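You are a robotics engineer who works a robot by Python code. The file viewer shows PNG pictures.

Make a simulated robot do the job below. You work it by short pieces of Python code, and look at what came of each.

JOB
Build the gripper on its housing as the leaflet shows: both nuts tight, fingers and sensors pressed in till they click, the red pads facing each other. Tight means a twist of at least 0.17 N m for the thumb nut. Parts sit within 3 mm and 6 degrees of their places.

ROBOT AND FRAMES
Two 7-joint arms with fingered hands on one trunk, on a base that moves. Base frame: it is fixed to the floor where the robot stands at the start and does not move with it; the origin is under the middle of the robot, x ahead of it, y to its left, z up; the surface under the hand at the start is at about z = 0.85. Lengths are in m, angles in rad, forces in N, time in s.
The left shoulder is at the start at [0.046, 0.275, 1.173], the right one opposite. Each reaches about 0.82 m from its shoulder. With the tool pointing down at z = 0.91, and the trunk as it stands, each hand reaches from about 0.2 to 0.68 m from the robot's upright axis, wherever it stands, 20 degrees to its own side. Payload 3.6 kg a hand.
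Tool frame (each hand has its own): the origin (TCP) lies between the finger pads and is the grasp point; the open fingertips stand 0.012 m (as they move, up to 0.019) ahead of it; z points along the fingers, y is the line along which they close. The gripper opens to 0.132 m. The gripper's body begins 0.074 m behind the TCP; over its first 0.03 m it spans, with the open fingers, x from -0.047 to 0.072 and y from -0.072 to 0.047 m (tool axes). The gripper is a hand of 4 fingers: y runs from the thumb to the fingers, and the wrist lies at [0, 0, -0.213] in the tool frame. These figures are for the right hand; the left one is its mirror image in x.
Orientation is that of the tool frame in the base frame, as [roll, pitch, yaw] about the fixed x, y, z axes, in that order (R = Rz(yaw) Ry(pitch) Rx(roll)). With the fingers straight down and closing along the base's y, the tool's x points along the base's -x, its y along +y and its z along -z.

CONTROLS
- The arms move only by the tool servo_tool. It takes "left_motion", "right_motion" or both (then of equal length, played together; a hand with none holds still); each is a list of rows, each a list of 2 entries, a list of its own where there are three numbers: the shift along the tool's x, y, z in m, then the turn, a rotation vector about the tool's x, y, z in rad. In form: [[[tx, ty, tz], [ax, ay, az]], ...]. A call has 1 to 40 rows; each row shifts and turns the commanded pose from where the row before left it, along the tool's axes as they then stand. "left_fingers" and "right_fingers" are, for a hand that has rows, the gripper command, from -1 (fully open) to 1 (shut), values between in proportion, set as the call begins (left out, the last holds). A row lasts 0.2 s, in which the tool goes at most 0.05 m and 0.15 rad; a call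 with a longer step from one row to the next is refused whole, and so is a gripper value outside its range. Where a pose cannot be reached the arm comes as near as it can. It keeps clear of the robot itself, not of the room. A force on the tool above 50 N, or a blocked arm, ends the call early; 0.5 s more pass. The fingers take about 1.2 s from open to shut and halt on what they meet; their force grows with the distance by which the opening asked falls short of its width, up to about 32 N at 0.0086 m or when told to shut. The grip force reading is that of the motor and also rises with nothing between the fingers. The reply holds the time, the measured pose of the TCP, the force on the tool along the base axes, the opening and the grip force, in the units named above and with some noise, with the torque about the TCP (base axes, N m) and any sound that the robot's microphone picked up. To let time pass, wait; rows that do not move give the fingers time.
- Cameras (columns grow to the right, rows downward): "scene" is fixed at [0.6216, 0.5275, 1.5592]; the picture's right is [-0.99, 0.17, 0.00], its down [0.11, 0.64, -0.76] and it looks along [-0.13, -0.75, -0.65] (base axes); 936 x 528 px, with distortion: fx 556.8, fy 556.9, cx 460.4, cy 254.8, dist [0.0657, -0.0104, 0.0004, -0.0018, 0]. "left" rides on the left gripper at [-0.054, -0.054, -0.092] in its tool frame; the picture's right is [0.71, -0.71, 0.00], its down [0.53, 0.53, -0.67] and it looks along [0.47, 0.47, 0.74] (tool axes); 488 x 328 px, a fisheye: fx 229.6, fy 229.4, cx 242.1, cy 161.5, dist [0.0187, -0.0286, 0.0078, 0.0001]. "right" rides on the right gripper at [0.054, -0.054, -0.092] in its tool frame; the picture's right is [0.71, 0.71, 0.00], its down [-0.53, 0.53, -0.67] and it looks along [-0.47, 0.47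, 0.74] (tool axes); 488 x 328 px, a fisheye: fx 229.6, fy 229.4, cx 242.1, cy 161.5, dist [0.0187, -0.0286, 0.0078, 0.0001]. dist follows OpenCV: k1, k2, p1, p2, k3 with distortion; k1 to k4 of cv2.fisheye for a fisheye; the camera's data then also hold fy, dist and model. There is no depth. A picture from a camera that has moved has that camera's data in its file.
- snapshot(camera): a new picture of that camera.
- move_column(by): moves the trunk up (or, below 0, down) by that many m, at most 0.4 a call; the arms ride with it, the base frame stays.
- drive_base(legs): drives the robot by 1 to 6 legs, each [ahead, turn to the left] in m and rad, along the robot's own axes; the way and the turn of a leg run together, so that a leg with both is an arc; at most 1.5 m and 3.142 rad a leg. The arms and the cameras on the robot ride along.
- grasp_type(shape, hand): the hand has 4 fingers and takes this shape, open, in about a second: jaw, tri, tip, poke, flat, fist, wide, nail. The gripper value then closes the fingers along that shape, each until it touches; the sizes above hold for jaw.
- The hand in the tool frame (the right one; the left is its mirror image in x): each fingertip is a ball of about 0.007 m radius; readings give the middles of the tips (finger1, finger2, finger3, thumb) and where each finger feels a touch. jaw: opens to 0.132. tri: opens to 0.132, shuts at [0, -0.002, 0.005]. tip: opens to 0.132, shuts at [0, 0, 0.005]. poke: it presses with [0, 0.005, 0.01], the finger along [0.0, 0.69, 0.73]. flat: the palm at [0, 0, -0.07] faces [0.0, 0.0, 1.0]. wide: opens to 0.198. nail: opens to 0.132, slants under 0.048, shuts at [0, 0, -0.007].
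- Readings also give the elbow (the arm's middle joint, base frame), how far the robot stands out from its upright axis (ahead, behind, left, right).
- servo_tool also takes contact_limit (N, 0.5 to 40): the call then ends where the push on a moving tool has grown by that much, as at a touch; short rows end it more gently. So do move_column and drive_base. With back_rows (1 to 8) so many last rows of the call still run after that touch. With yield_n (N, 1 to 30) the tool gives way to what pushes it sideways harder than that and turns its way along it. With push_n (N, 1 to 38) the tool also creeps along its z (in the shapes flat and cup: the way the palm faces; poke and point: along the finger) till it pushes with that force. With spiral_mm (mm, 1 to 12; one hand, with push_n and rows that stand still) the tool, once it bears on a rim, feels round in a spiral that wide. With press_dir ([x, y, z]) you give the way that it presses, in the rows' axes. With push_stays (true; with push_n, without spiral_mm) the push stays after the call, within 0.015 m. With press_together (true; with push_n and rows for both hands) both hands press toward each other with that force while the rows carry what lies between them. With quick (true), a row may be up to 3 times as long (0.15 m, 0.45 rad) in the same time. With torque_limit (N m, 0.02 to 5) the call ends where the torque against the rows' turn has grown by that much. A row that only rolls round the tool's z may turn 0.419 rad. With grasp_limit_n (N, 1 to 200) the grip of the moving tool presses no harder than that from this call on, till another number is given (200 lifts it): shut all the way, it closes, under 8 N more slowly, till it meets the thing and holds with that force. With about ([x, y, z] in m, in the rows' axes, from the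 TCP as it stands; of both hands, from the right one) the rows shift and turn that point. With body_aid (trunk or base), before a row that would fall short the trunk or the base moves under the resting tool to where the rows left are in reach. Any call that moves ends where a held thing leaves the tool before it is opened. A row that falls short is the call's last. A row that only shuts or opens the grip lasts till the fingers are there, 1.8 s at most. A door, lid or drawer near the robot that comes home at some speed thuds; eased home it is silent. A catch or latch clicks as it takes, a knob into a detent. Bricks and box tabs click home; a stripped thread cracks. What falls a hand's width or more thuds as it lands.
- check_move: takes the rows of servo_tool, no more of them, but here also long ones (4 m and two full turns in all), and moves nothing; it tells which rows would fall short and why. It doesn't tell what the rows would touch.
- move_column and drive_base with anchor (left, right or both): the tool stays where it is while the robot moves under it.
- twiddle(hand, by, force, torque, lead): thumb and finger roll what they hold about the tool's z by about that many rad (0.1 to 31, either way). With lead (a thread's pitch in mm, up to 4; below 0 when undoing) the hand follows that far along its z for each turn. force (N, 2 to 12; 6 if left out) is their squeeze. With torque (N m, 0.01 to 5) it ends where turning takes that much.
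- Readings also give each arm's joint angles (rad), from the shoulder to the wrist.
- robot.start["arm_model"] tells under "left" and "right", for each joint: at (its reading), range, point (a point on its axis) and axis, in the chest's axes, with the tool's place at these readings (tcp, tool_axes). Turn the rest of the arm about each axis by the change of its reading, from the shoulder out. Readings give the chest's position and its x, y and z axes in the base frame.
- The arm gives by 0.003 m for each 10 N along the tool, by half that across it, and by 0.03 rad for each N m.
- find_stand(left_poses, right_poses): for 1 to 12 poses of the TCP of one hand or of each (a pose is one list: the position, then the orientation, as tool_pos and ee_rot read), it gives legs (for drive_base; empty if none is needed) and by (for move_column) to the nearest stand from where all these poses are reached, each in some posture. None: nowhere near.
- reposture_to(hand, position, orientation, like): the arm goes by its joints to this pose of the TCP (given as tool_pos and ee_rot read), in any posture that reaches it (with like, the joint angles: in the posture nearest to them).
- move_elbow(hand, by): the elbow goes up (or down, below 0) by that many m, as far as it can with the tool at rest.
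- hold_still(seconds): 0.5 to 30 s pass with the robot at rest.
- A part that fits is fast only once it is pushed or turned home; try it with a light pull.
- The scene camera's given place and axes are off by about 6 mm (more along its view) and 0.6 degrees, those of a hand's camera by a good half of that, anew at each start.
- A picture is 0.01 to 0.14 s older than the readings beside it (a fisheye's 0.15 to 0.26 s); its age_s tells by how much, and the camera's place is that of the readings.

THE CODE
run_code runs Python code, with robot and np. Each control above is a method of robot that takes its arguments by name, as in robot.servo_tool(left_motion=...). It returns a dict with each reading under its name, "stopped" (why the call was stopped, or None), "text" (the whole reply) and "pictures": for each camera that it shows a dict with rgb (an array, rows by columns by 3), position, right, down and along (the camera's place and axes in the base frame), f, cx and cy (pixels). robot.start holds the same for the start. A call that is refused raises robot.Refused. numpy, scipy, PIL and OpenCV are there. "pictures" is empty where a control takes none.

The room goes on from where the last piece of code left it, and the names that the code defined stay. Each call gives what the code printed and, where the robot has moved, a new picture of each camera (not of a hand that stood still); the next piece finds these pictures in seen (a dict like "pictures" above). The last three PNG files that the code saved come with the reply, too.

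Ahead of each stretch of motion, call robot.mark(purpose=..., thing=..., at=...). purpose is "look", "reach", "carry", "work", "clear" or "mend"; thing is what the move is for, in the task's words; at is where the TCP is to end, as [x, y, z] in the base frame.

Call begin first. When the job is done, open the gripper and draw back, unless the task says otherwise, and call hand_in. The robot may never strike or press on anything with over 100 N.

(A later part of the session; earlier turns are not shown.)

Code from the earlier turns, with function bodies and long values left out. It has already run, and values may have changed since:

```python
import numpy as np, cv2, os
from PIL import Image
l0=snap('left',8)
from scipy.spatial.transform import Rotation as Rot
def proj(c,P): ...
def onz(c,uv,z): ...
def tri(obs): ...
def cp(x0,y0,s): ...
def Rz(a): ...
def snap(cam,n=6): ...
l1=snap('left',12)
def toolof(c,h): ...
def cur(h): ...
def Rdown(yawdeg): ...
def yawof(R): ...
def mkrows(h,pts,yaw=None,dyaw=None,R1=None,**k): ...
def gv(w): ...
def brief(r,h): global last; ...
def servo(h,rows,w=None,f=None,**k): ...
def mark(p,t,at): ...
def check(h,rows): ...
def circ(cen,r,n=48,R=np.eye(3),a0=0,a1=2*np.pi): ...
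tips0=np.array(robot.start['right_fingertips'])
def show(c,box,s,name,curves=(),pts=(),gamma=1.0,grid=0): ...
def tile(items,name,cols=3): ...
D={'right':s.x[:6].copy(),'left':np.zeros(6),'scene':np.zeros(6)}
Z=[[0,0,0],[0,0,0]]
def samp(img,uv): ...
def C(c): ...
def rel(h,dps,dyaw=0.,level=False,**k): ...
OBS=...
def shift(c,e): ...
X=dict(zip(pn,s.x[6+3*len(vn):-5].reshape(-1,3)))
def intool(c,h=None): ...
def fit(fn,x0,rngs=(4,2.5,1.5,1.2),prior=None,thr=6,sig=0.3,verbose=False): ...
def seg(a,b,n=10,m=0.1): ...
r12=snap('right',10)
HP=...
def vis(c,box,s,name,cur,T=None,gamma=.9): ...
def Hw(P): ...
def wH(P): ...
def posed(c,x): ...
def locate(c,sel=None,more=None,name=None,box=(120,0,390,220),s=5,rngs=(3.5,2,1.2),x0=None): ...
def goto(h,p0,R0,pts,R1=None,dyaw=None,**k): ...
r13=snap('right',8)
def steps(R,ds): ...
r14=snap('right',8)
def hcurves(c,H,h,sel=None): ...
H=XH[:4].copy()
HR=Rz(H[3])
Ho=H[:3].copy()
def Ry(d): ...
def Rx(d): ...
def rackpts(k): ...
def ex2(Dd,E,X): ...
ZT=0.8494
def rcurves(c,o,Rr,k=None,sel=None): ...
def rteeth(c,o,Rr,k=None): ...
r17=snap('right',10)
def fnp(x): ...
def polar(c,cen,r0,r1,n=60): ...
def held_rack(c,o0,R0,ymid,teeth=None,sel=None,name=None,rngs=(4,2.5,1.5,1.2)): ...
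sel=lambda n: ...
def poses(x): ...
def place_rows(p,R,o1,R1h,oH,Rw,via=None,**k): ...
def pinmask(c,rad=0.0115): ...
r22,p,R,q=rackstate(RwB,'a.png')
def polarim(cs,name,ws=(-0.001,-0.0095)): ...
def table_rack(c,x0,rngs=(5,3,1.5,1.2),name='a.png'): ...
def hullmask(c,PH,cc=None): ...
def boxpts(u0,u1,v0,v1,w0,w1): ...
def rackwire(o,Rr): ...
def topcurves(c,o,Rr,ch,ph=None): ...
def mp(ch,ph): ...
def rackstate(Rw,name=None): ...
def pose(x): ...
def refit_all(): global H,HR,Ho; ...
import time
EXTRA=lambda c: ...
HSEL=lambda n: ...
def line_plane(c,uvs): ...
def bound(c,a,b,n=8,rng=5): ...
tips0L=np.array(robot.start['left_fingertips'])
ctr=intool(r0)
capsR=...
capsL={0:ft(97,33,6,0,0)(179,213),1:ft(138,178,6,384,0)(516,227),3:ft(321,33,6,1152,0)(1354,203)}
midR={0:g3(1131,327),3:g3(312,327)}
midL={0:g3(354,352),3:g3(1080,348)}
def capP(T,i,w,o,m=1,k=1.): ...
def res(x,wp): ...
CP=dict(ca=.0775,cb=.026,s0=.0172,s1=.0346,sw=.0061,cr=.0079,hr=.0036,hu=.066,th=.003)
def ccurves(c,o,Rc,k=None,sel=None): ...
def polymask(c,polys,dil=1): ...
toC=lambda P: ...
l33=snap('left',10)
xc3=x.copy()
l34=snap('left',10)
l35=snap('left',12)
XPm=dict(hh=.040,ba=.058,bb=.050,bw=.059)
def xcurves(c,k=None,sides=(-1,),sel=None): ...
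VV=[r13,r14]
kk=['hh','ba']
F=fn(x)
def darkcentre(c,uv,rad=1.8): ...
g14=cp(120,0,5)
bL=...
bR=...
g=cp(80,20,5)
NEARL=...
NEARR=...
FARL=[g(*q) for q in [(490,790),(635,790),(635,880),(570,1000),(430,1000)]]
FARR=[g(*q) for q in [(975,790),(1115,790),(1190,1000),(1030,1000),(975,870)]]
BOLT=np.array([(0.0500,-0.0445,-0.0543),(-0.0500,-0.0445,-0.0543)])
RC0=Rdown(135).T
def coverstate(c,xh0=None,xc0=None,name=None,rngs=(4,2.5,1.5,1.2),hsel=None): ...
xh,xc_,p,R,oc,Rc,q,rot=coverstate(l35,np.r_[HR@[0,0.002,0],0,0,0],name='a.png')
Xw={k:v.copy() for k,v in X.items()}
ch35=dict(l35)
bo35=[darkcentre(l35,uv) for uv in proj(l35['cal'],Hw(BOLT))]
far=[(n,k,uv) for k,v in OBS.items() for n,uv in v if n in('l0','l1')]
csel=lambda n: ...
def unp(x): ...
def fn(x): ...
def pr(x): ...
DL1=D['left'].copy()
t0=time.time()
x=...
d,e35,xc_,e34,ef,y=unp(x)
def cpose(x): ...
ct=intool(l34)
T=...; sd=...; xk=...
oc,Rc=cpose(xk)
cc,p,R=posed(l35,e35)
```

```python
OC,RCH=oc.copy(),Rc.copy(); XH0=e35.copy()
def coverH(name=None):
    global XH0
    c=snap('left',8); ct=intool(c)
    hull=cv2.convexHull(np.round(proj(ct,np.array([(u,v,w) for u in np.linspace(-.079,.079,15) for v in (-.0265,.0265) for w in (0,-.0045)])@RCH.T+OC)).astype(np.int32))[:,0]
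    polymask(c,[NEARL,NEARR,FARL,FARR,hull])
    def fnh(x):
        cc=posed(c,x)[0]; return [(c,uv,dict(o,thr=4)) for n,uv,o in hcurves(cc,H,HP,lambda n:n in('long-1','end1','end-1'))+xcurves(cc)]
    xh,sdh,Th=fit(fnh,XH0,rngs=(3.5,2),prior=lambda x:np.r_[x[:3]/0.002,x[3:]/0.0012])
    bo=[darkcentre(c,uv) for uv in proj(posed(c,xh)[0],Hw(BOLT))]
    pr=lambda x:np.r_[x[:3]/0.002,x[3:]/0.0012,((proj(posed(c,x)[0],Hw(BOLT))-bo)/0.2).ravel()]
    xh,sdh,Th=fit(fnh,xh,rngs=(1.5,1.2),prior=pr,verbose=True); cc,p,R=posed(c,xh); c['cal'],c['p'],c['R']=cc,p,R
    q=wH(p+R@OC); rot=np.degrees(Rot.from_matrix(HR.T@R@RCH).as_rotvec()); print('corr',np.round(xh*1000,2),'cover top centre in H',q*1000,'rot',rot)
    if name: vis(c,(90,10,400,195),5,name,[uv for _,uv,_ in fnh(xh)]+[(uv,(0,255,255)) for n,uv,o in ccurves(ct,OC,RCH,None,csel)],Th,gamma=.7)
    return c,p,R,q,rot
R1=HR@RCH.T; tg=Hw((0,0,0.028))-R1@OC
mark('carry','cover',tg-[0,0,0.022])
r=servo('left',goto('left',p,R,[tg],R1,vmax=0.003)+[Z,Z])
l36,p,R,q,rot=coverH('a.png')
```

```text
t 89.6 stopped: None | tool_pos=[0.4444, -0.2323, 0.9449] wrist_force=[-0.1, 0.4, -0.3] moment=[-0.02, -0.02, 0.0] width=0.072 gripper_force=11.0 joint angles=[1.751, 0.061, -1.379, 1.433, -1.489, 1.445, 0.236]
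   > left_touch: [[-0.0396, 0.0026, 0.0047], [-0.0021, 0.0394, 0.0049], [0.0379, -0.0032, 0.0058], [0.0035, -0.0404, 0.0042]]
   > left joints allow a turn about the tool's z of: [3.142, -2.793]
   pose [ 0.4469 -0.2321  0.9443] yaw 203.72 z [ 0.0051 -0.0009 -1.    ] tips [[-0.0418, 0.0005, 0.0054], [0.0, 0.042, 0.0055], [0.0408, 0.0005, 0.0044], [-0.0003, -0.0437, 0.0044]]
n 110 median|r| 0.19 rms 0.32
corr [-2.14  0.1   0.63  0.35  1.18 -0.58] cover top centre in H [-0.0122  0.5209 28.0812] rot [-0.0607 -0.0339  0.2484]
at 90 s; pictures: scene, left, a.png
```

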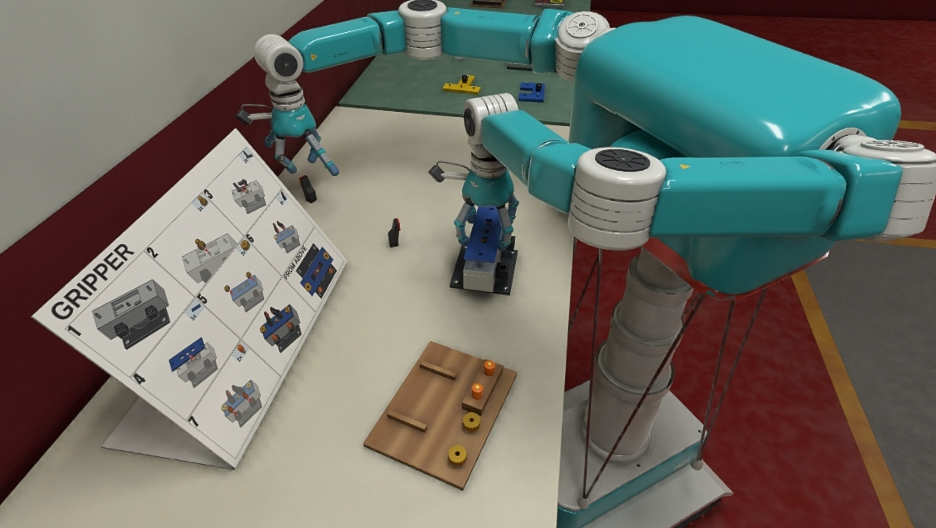

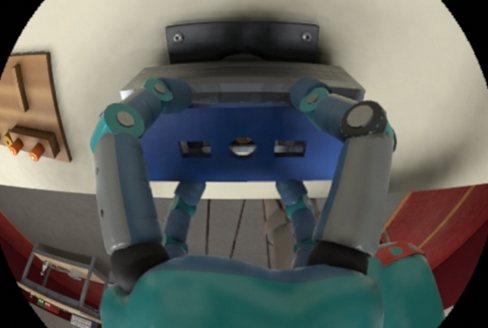

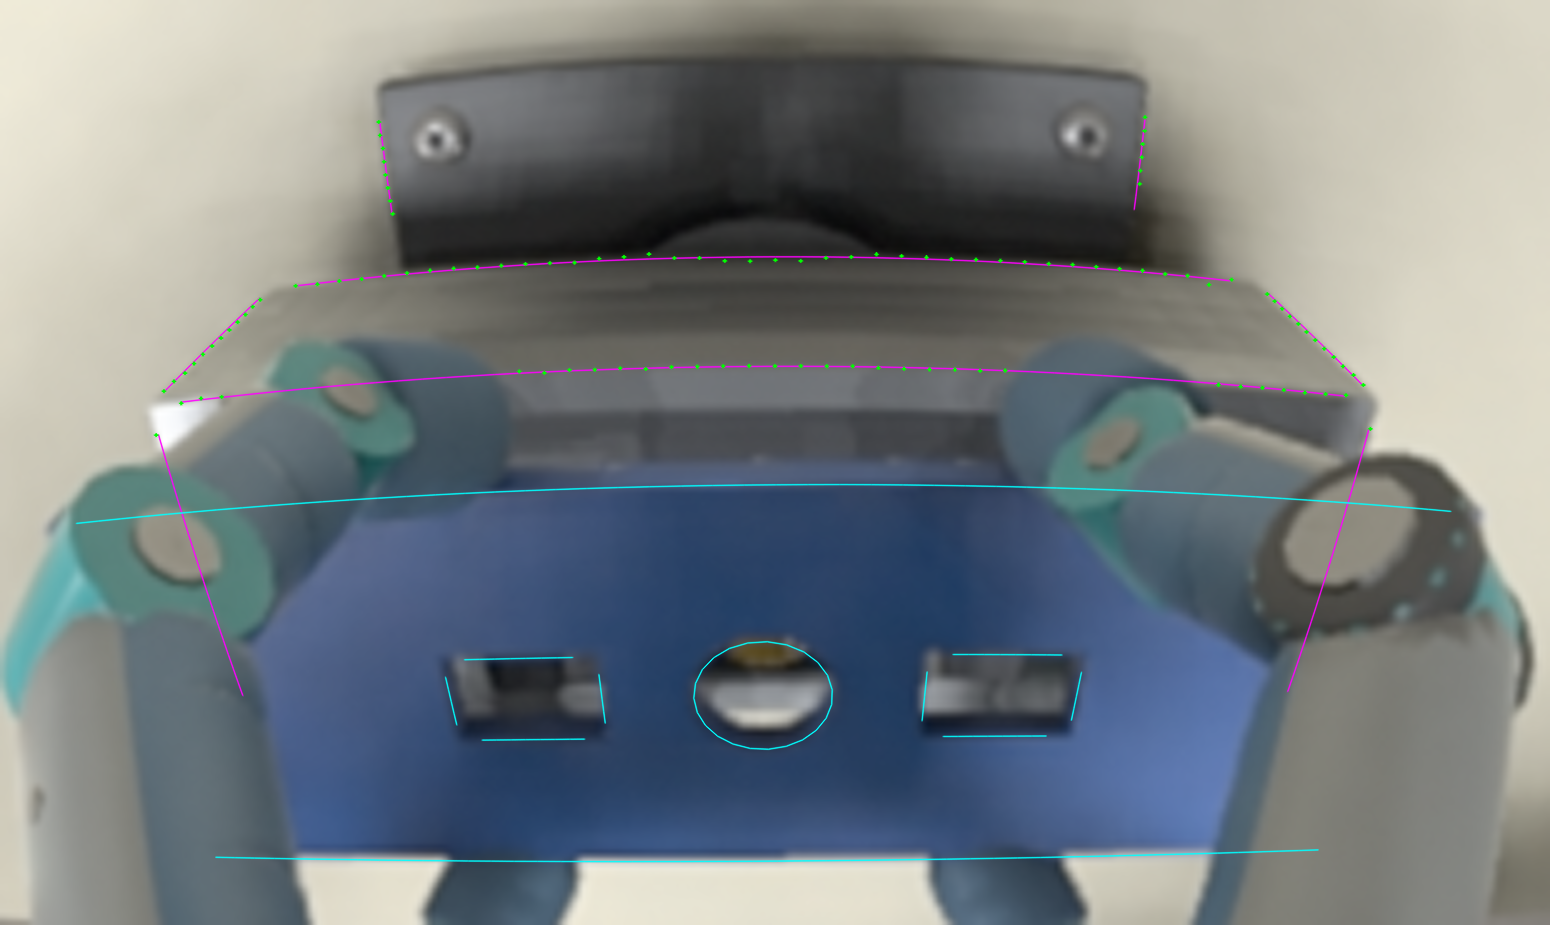

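```python
import inspect
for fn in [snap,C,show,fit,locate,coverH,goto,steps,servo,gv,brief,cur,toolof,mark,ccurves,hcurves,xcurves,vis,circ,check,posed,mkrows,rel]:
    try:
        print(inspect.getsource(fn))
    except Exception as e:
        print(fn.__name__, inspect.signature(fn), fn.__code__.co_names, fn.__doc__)
print(CP, OC, RCH, HP, HR, Ho)
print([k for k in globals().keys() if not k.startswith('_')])
```

```text
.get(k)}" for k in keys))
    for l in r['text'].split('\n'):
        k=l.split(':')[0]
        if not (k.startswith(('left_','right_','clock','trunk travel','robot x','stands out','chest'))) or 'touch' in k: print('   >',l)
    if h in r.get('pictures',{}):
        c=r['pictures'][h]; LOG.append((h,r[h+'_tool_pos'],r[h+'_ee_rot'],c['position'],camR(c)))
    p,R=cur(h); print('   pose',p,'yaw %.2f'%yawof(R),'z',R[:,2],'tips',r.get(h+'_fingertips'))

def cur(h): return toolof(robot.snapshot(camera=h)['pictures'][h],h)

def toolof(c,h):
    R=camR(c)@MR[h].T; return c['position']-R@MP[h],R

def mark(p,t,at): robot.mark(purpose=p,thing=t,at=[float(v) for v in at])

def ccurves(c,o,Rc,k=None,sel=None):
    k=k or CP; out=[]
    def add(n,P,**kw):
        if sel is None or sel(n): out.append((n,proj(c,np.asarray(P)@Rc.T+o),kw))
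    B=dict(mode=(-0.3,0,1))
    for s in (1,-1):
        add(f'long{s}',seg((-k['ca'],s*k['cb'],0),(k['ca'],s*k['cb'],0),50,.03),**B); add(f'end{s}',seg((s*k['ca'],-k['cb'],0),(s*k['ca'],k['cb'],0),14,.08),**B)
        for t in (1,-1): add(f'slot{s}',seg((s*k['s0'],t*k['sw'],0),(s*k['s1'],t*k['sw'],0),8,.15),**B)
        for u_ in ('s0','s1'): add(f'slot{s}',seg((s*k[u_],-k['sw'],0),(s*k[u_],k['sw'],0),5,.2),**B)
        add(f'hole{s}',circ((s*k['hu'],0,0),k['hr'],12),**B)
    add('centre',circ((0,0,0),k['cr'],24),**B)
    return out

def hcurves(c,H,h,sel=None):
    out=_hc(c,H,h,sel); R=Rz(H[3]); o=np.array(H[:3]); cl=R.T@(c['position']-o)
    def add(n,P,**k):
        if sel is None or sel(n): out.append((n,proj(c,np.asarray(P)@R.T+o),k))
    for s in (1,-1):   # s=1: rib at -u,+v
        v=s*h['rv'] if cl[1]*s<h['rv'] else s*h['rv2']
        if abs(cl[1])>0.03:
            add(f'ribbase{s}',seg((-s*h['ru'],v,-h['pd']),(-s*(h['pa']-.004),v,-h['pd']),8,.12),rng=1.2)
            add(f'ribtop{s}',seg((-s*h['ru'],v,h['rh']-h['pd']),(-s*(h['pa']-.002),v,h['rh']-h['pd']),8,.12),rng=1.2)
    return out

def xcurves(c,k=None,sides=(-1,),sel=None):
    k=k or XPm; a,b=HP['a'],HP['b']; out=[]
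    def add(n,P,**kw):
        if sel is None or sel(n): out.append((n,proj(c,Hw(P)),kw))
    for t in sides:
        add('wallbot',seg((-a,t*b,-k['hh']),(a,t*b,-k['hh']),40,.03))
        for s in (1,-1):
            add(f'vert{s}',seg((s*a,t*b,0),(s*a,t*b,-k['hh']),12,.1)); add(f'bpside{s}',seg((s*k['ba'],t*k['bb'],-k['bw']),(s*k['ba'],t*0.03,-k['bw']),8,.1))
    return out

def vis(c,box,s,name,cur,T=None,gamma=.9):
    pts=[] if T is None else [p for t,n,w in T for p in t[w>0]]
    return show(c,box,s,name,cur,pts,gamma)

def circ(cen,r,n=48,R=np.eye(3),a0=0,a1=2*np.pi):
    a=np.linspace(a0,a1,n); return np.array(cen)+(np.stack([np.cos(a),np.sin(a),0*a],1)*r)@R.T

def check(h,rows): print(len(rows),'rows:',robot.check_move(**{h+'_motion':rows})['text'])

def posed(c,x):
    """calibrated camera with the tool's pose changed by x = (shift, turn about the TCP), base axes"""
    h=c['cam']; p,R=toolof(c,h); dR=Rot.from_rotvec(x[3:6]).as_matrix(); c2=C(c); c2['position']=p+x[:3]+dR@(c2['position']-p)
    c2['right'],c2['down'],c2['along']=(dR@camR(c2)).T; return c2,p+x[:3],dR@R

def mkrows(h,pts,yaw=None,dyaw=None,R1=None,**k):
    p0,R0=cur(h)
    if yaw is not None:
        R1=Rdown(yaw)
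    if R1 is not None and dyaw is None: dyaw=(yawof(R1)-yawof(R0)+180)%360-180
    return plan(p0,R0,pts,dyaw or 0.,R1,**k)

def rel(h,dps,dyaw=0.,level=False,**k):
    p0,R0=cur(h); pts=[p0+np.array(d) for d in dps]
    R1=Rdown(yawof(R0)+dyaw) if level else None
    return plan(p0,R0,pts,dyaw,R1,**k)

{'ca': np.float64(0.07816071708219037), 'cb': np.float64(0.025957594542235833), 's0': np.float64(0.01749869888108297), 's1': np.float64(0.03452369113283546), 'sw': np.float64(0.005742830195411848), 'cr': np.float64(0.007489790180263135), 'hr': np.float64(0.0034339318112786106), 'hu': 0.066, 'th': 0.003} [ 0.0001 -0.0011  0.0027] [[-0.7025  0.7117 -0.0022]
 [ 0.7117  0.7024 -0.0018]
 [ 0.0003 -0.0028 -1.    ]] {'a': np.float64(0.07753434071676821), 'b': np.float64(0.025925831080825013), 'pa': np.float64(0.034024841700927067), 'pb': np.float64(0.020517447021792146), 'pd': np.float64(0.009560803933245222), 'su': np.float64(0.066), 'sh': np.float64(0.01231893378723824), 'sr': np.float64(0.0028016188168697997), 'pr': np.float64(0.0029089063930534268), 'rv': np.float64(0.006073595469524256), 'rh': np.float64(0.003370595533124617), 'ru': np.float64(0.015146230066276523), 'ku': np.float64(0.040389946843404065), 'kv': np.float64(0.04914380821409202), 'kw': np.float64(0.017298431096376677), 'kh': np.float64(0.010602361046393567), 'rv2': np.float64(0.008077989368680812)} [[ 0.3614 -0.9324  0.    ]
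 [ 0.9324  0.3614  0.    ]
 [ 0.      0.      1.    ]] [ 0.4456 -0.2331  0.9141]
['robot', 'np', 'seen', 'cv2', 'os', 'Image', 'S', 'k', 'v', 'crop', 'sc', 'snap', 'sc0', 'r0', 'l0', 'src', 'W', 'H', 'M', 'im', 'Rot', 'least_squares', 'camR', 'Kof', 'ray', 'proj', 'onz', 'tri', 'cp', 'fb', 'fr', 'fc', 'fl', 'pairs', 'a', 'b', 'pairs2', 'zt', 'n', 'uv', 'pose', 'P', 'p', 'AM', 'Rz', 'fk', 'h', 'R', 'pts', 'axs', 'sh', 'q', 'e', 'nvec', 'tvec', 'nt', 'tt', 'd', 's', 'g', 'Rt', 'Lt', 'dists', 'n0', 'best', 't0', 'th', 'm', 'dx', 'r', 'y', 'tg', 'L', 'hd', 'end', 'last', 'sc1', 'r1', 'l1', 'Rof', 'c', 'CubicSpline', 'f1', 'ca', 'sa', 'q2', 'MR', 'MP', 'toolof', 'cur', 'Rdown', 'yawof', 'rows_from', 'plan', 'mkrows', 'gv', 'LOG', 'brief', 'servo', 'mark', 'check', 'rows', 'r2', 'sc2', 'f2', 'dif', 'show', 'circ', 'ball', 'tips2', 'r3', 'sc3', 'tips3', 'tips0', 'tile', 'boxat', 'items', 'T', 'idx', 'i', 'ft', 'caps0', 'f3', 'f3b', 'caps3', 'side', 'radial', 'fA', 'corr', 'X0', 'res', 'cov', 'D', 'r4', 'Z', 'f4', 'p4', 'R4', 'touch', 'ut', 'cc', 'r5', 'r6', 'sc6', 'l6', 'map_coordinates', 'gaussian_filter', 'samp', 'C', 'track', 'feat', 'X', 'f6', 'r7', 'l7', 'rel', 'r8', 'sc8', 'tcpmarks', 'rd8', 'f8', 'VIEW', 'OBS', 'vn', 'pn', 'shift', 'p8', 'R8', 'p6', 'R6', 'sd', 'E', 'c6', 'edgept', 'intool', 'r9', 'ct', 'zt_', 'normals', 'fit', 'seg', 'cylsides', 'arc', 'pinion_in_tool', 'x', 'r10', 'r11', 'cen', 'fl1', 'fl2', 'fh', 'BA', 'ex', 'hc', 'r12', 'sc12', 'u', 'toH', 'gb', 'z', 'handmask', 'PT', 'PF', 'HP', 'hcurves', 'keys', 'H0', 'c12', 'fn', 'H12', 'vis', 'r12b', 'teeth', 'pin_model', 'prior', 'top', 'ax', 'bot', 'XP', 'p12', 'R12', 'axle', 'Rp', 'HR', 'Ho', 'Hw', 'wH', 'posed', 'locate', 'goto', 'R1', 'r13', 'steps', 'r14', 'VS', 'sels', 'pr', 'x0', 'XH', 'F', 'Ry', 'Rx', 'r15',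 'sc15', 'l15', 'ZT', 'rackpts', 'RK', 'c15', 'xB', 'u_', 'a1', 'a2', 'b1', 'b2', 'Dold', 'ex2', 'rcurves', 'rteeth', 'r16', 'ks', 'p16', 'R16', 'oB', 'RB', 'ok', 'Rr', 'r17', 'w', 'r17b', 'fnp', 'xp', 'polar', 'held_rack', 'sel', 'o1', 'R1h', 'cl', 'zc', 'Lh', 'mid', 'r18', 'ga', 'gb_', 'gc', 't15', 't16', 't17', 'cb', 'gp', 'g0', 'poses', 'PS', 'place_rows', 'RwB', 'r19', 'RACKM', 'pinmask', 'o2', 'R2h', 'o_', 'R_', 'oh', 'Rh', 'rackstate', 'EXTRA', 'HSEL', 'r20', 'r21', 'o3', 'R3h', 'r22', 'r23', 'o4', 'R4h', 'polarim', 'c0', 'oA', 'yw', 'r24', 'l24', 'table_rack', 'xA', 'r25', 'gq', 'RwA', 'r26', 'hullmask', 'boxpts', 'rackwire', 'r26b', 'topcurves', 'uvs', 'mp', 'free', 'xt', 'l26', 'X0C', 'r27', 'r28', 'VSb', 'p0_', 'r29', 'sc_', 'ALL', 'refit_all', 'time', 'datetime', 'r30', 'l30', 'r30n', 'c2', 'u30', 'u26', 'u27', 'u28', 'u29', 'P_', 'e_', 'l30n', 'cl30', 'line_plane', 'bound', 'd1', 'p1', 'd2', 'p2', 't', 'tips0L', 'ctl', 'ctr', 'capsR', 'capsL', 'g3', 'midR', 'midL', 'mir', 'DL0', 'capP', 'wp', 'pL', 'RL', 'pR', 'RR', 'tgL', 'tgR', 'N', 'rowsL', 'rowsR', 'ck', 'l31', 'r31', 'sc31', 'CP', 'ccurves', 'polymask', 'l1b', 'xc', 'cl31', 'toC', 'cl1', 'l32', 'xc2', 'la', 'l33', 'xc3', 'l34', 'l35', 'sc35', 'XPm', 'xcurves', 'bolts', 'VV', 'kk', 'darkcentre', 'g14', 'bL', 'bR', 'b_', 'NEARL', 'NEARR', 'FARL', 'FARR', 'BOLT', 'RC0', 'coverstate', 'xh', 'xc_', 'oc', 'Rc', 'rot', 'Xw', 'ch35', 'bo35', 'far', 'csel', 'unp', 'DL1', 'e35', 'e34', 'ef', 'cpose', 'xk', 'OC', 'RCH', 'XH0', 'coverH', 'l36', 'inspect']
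at 90 s; pictures: none, as the robot has not moved
```

```python
l36,p,R,q,rot=coverH('a.png')
sc36=snap('scene','sc36.png') if 'n' in inspect.signature(snap).parameters else None
print(p,yawof(R),q,rot)
```

```text
n 111 median|r| 0.21 rms 0.36
corr [-2.15  0.11  0.6   0.34  1.12 -0.62] cover top centre in H [-0.0085  0.5265 28.0508] rot [-0.0638 -0.0344  0.2465]
Traceback (most recent call last):
  File "code96", line 2, in <module>
    sc36=snap('scene','sc36.png') if 'n' in inspect.signature(snap).parameters else None
         ~~~~^^^^^^^^^^^^^^^^^^^^
  File "code8", line 3, in snap
    ps=[robot.snapshot(camera=cam) for _ in range(n)]
                                            ~~~~~^^^
TypeError: 'str' object cannot be interpreted as an integer
at 90 s; pictures: a.png
```

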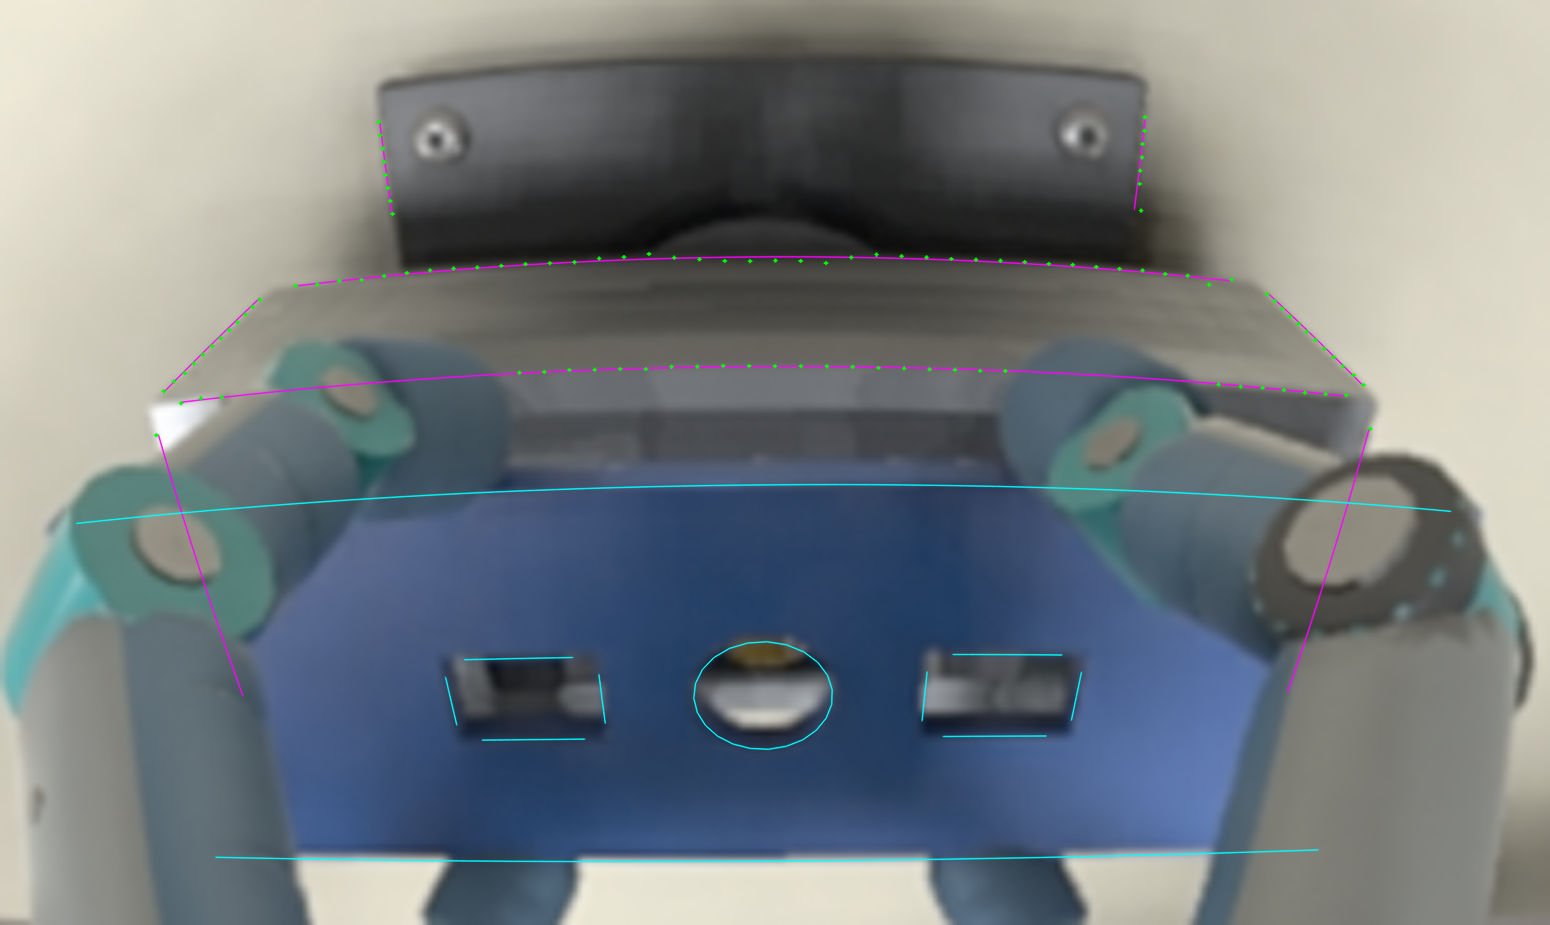

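```python
sc36=snap('scene',8)
Image.fromarray(sc36['rgb']).save('b.png')
cs=C(sc36); uv=proj(cs,Ho); print(uv)
x0,y0=int(uv[0])-70,int(uv[1])-60
show(sc36,(x0,y0,x0+140,y0+110),10,'a.png',gamma=.8);
```

```text
[485.1922 242.4144]
at 90 s; pictures: b.png, a.png
```

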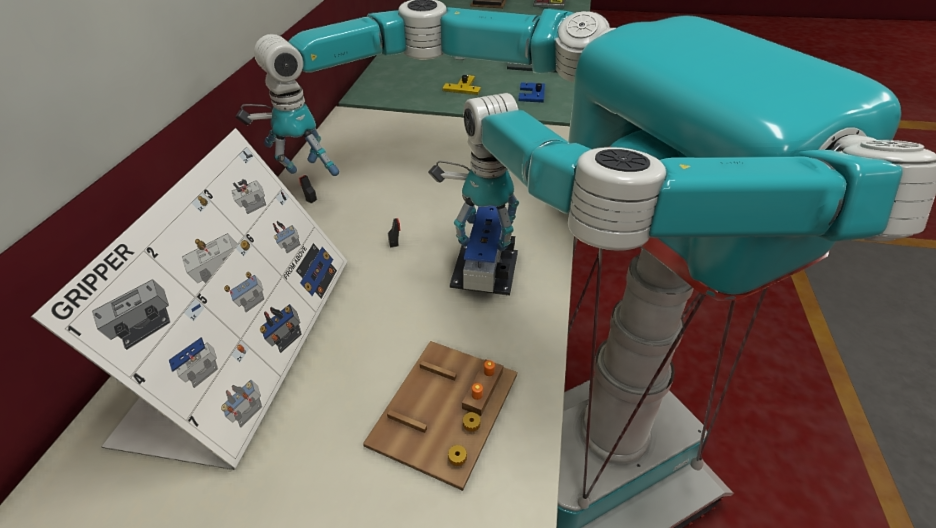

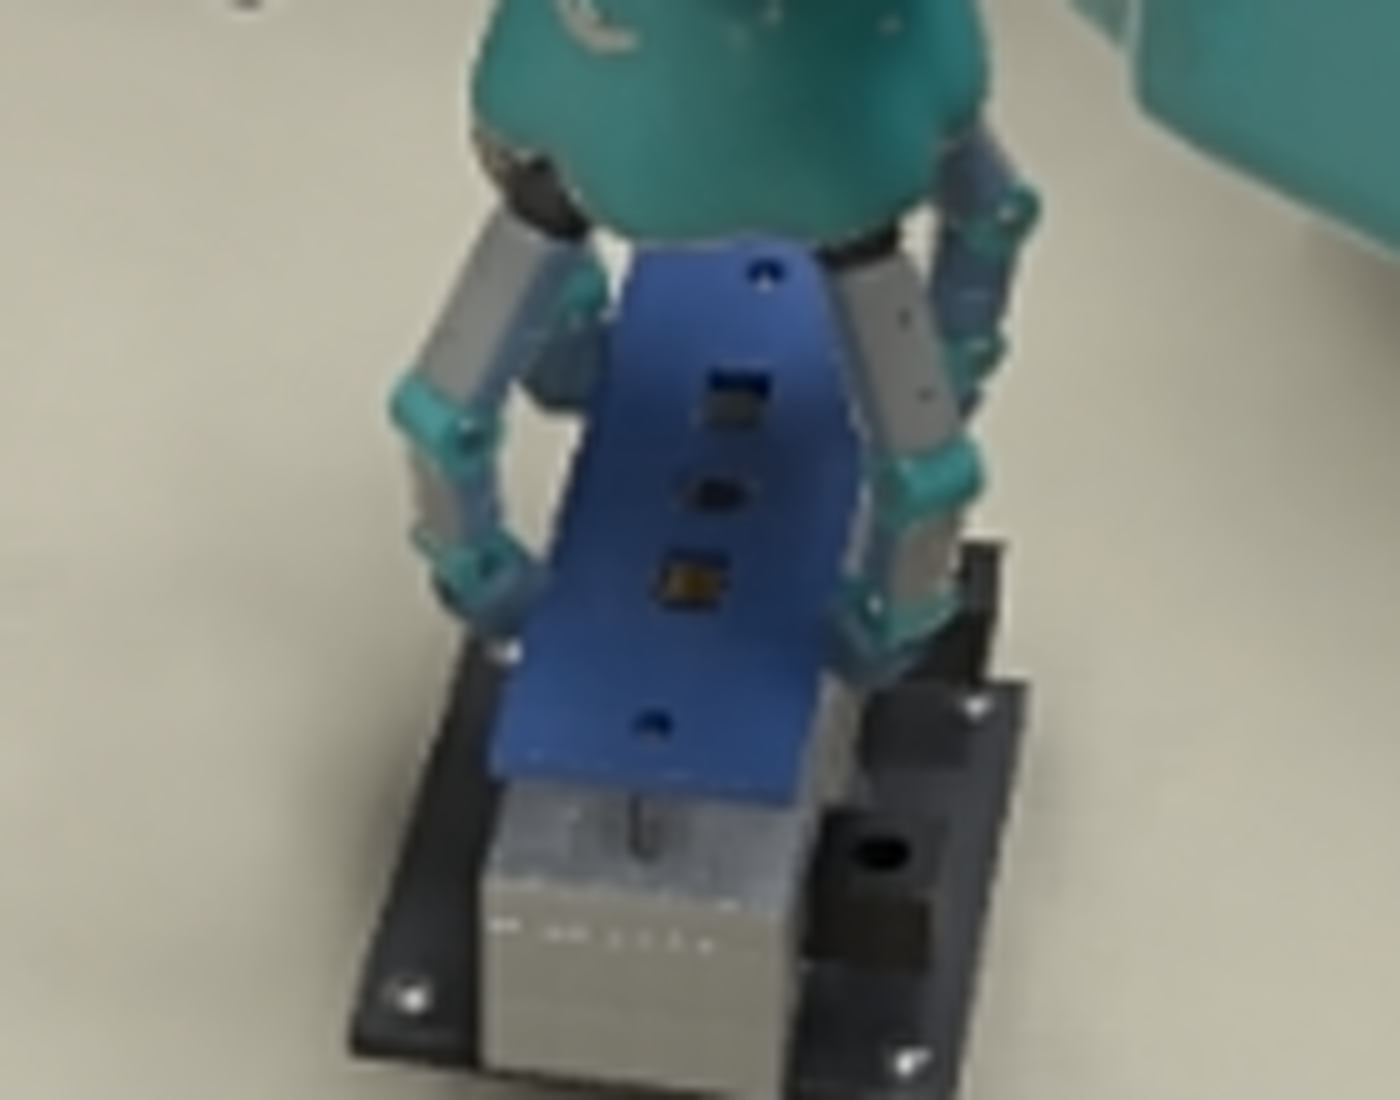

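```python
p,R=l36['p'],l36['R']
mark('carry','cover',p+HR@np.array([0,-.0005,-.024]))
rows=steps(R,[HR@np.array(d) for d in [(0,-.0005,-.002),(0,0,-.003),(0,0,-.003),(0,0,-.003),(0,0,-.003),(0,0,-.003),(0,0,-.002),(0,0,-.002),(0,0,-.001)]])
rows[0][1]=(R.T@np.array([0,0,-np.radians(.22)])).tolist()
r=servo('left',rows+[Z,Z],contact_limit=3)
l37,p,R,q,rot=coverH('a.png')
sc37=snap('scene',8); show(sc37,(x0,y0,x0+140,y0+110),10,'b.png',gamma=.8);
```

```text
t 92.3 stopped: None | tool_pos=[0.4463, -0.2324, 0.9227] wrist_force=[0.6, -0.6, -0.3] moment=[-0.02, -0.03, 0.02] width=0.072 gripper_force=11.3 joint angles=[1.719, 0.045, -1.41, 1.421, -1.517, 1.415, 0.222]
   > left_touch: [[-0.0399, 0.0027, 0.0048], [-0.0027, 0.0392, 0.0057], [0.0381, -0.0027, 0.0047], [0.0035, -0.0411, 0.0047]]
   > left joints allow a turn about the tool's z of: [3.142, -2.793]
   pose [ 0.4463 -0.2326  0.9243] yaw 203.18 z [ 0.0046  0.0011 -1.    ] tips [[-0.0418, 0.0005, 0.0054], [0.0, 0.042, 0.0055], [0.0408, 0.0005, 0.0044], [-0.0002, -0.043, 0.0047]]
n 69 median|r| 0.28 rms 0.33
corr [-0.48  0.66 -0.08  0.25  1.91 -0.56] cover top centre in H [ 0.3862 -0.4685  7.3574] rot [ 0.0438 -0.1153 -0.2881]
at 92 s; pictures: scene, left, a.png, b.png
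```

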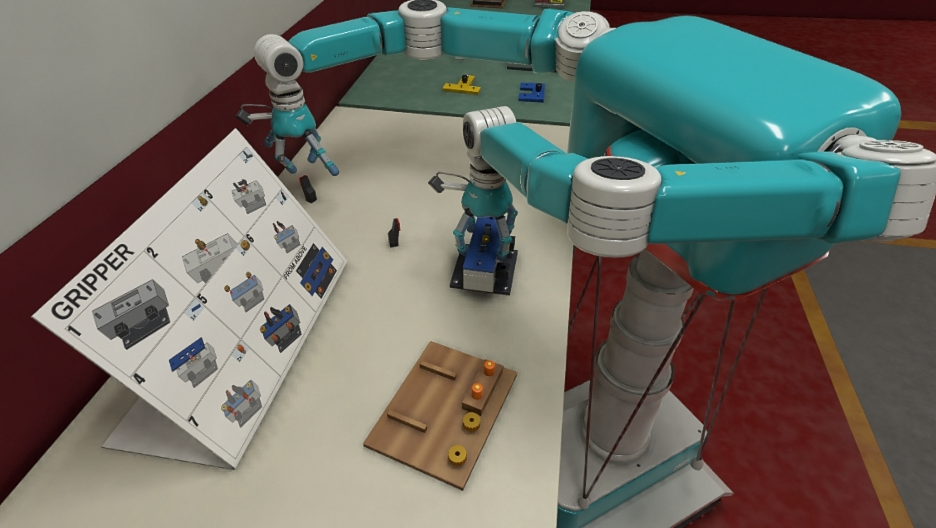

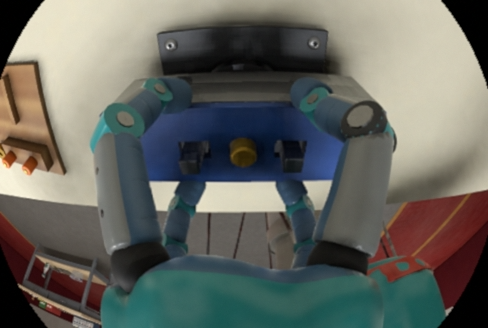

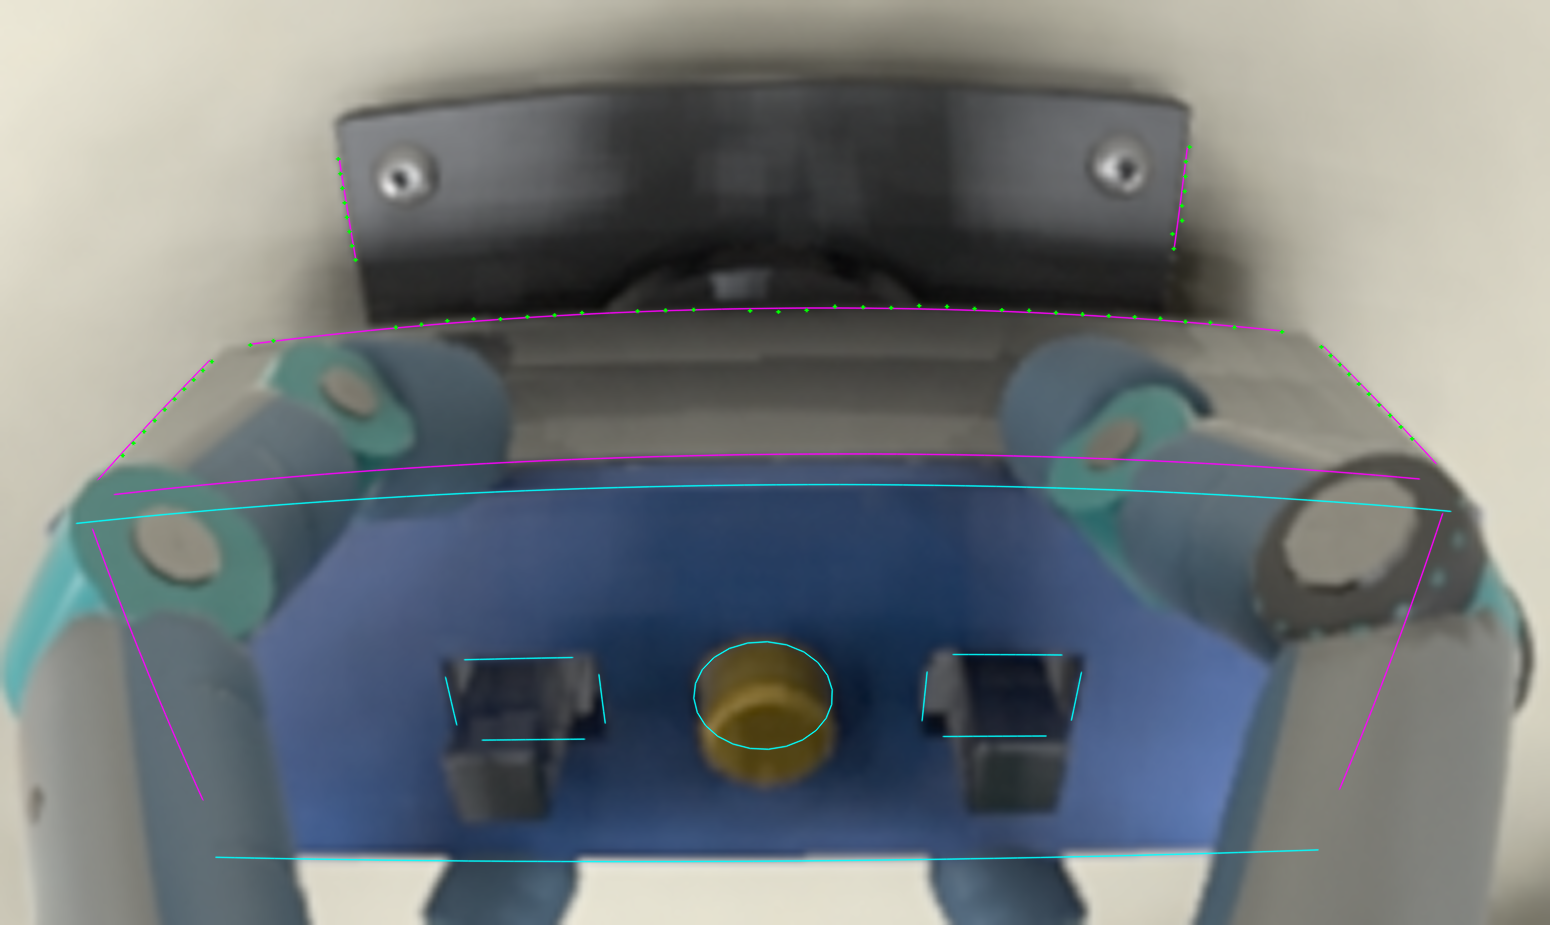

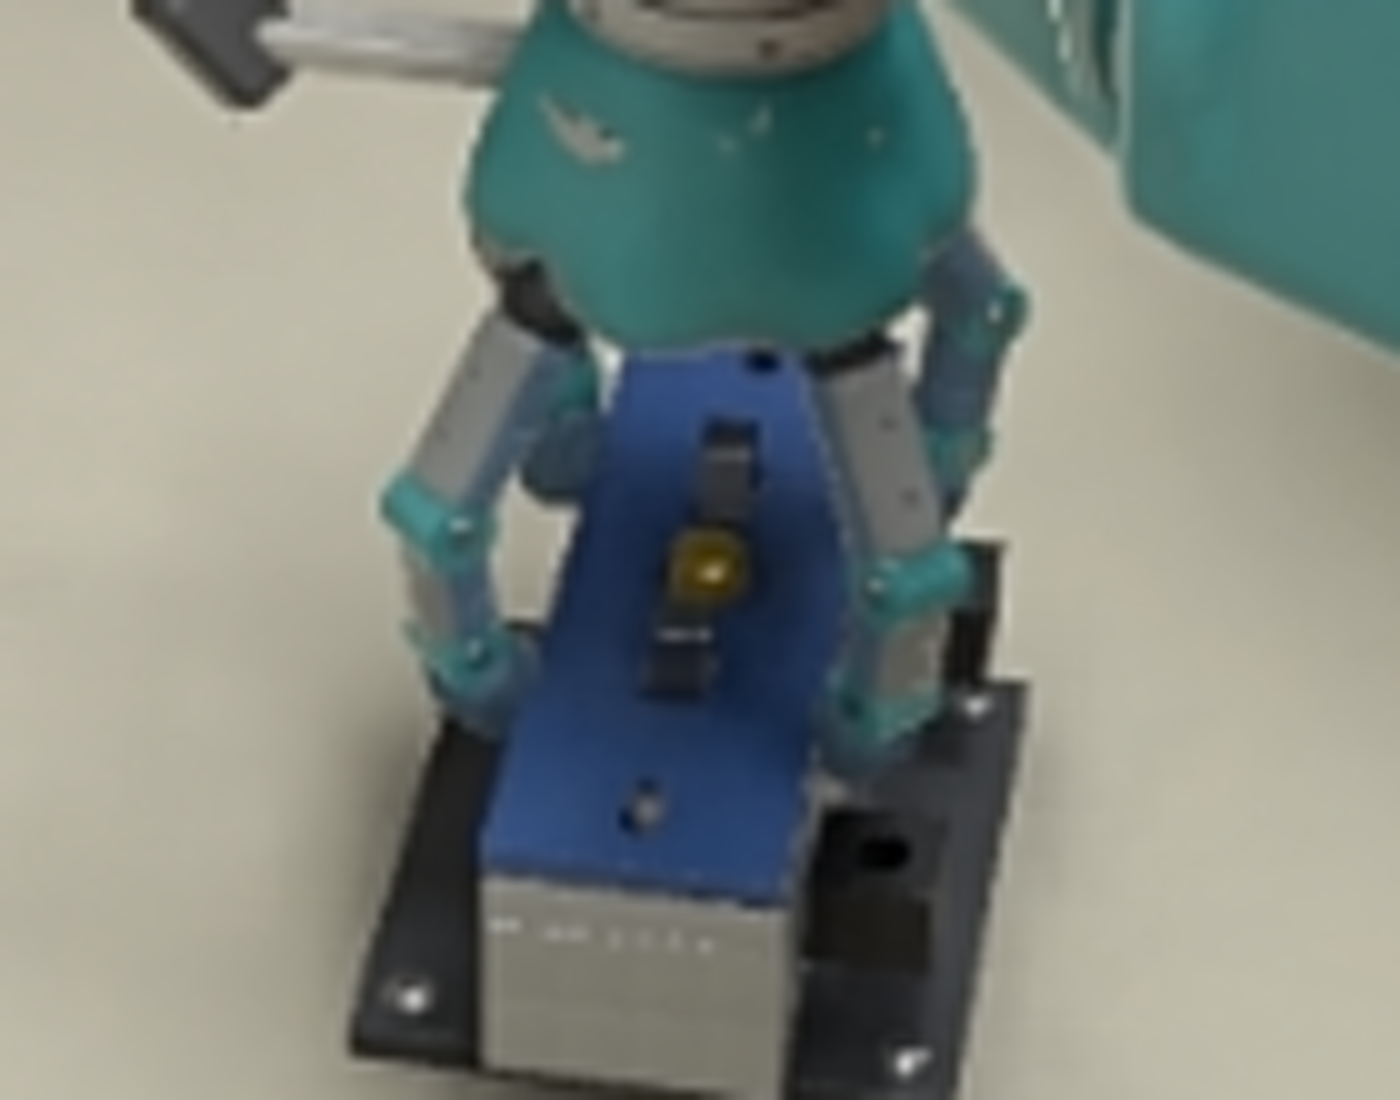

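```python
p,R=l37['p'],l37['R']
mark('carry','cover',p+np.array([0,0,-.0035]))
rows=steps(R,[HR@np.array(d) for d in [(0,0.0002,-.001),(0,0,-.001),(0,0,-.001),(0,0,-.001)]])
r=servo('left',rows+[Z,Z],contact_limit=4)
l38,p,R,q,rot=coverH('a.png')
sc38=snap('scene',8); show(sc38,(x0,y0,x0+140,y0+110),10,'b.png',gamma=.8);
```

```text
t 93.9 stopped: stopped in row 6 (left hand): the force on the tool changed by as much as was asked; the commanded pose now lies on the row's line, as far along as the tool got | tool_pos=[0.4457, -0.2323, 0.922] wrist_force=[0.9, -1.4, 0.9] moment=[0.01, 0.02, -0.01] width=0.071 gripper_force=10.8 joint angles=[1.716, 0.045, -1.415, 1.424, -1.52, 1.412, 0.225]
   > left_touch: [[-0.0401, 0.0023, 0.0051], [-0.0031, 0.0385, 0.0048], [0.0383, -0.0031, 0.0051], [0.0036, -0.0396, 0.0045]]
   > left joints allow a turn about the tool's z of: [3.142, -2.793]
   > stopped in row 6 (left hand): the force on the tool changed by as much as was asked; the commanded pose now lies on the row's line, as far along as the tool got
   pose [ 0.4471 -0.2316  0.9222] yaw 203.19 z [ 0.0073 -0.0013 -1.    ] tips [[-0.0418, 0.0005, 0.0054], [-0.0005, 0.041, 0.0044], [0.0408, 0.0005, 0.0044], [-0.0002, -0.043, 0.0047]]
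n 72 median|r| 0.31 rms 0.41
corr [-1.89  0.38 -0.17  0.09  1.92 -0.4 ] cover top centre in H [0.7821 0.3819 5.2139] rot [-0.1536 -0.0303 -0.2741]
at 94 s; pictures: scene, a.png, b.png
```

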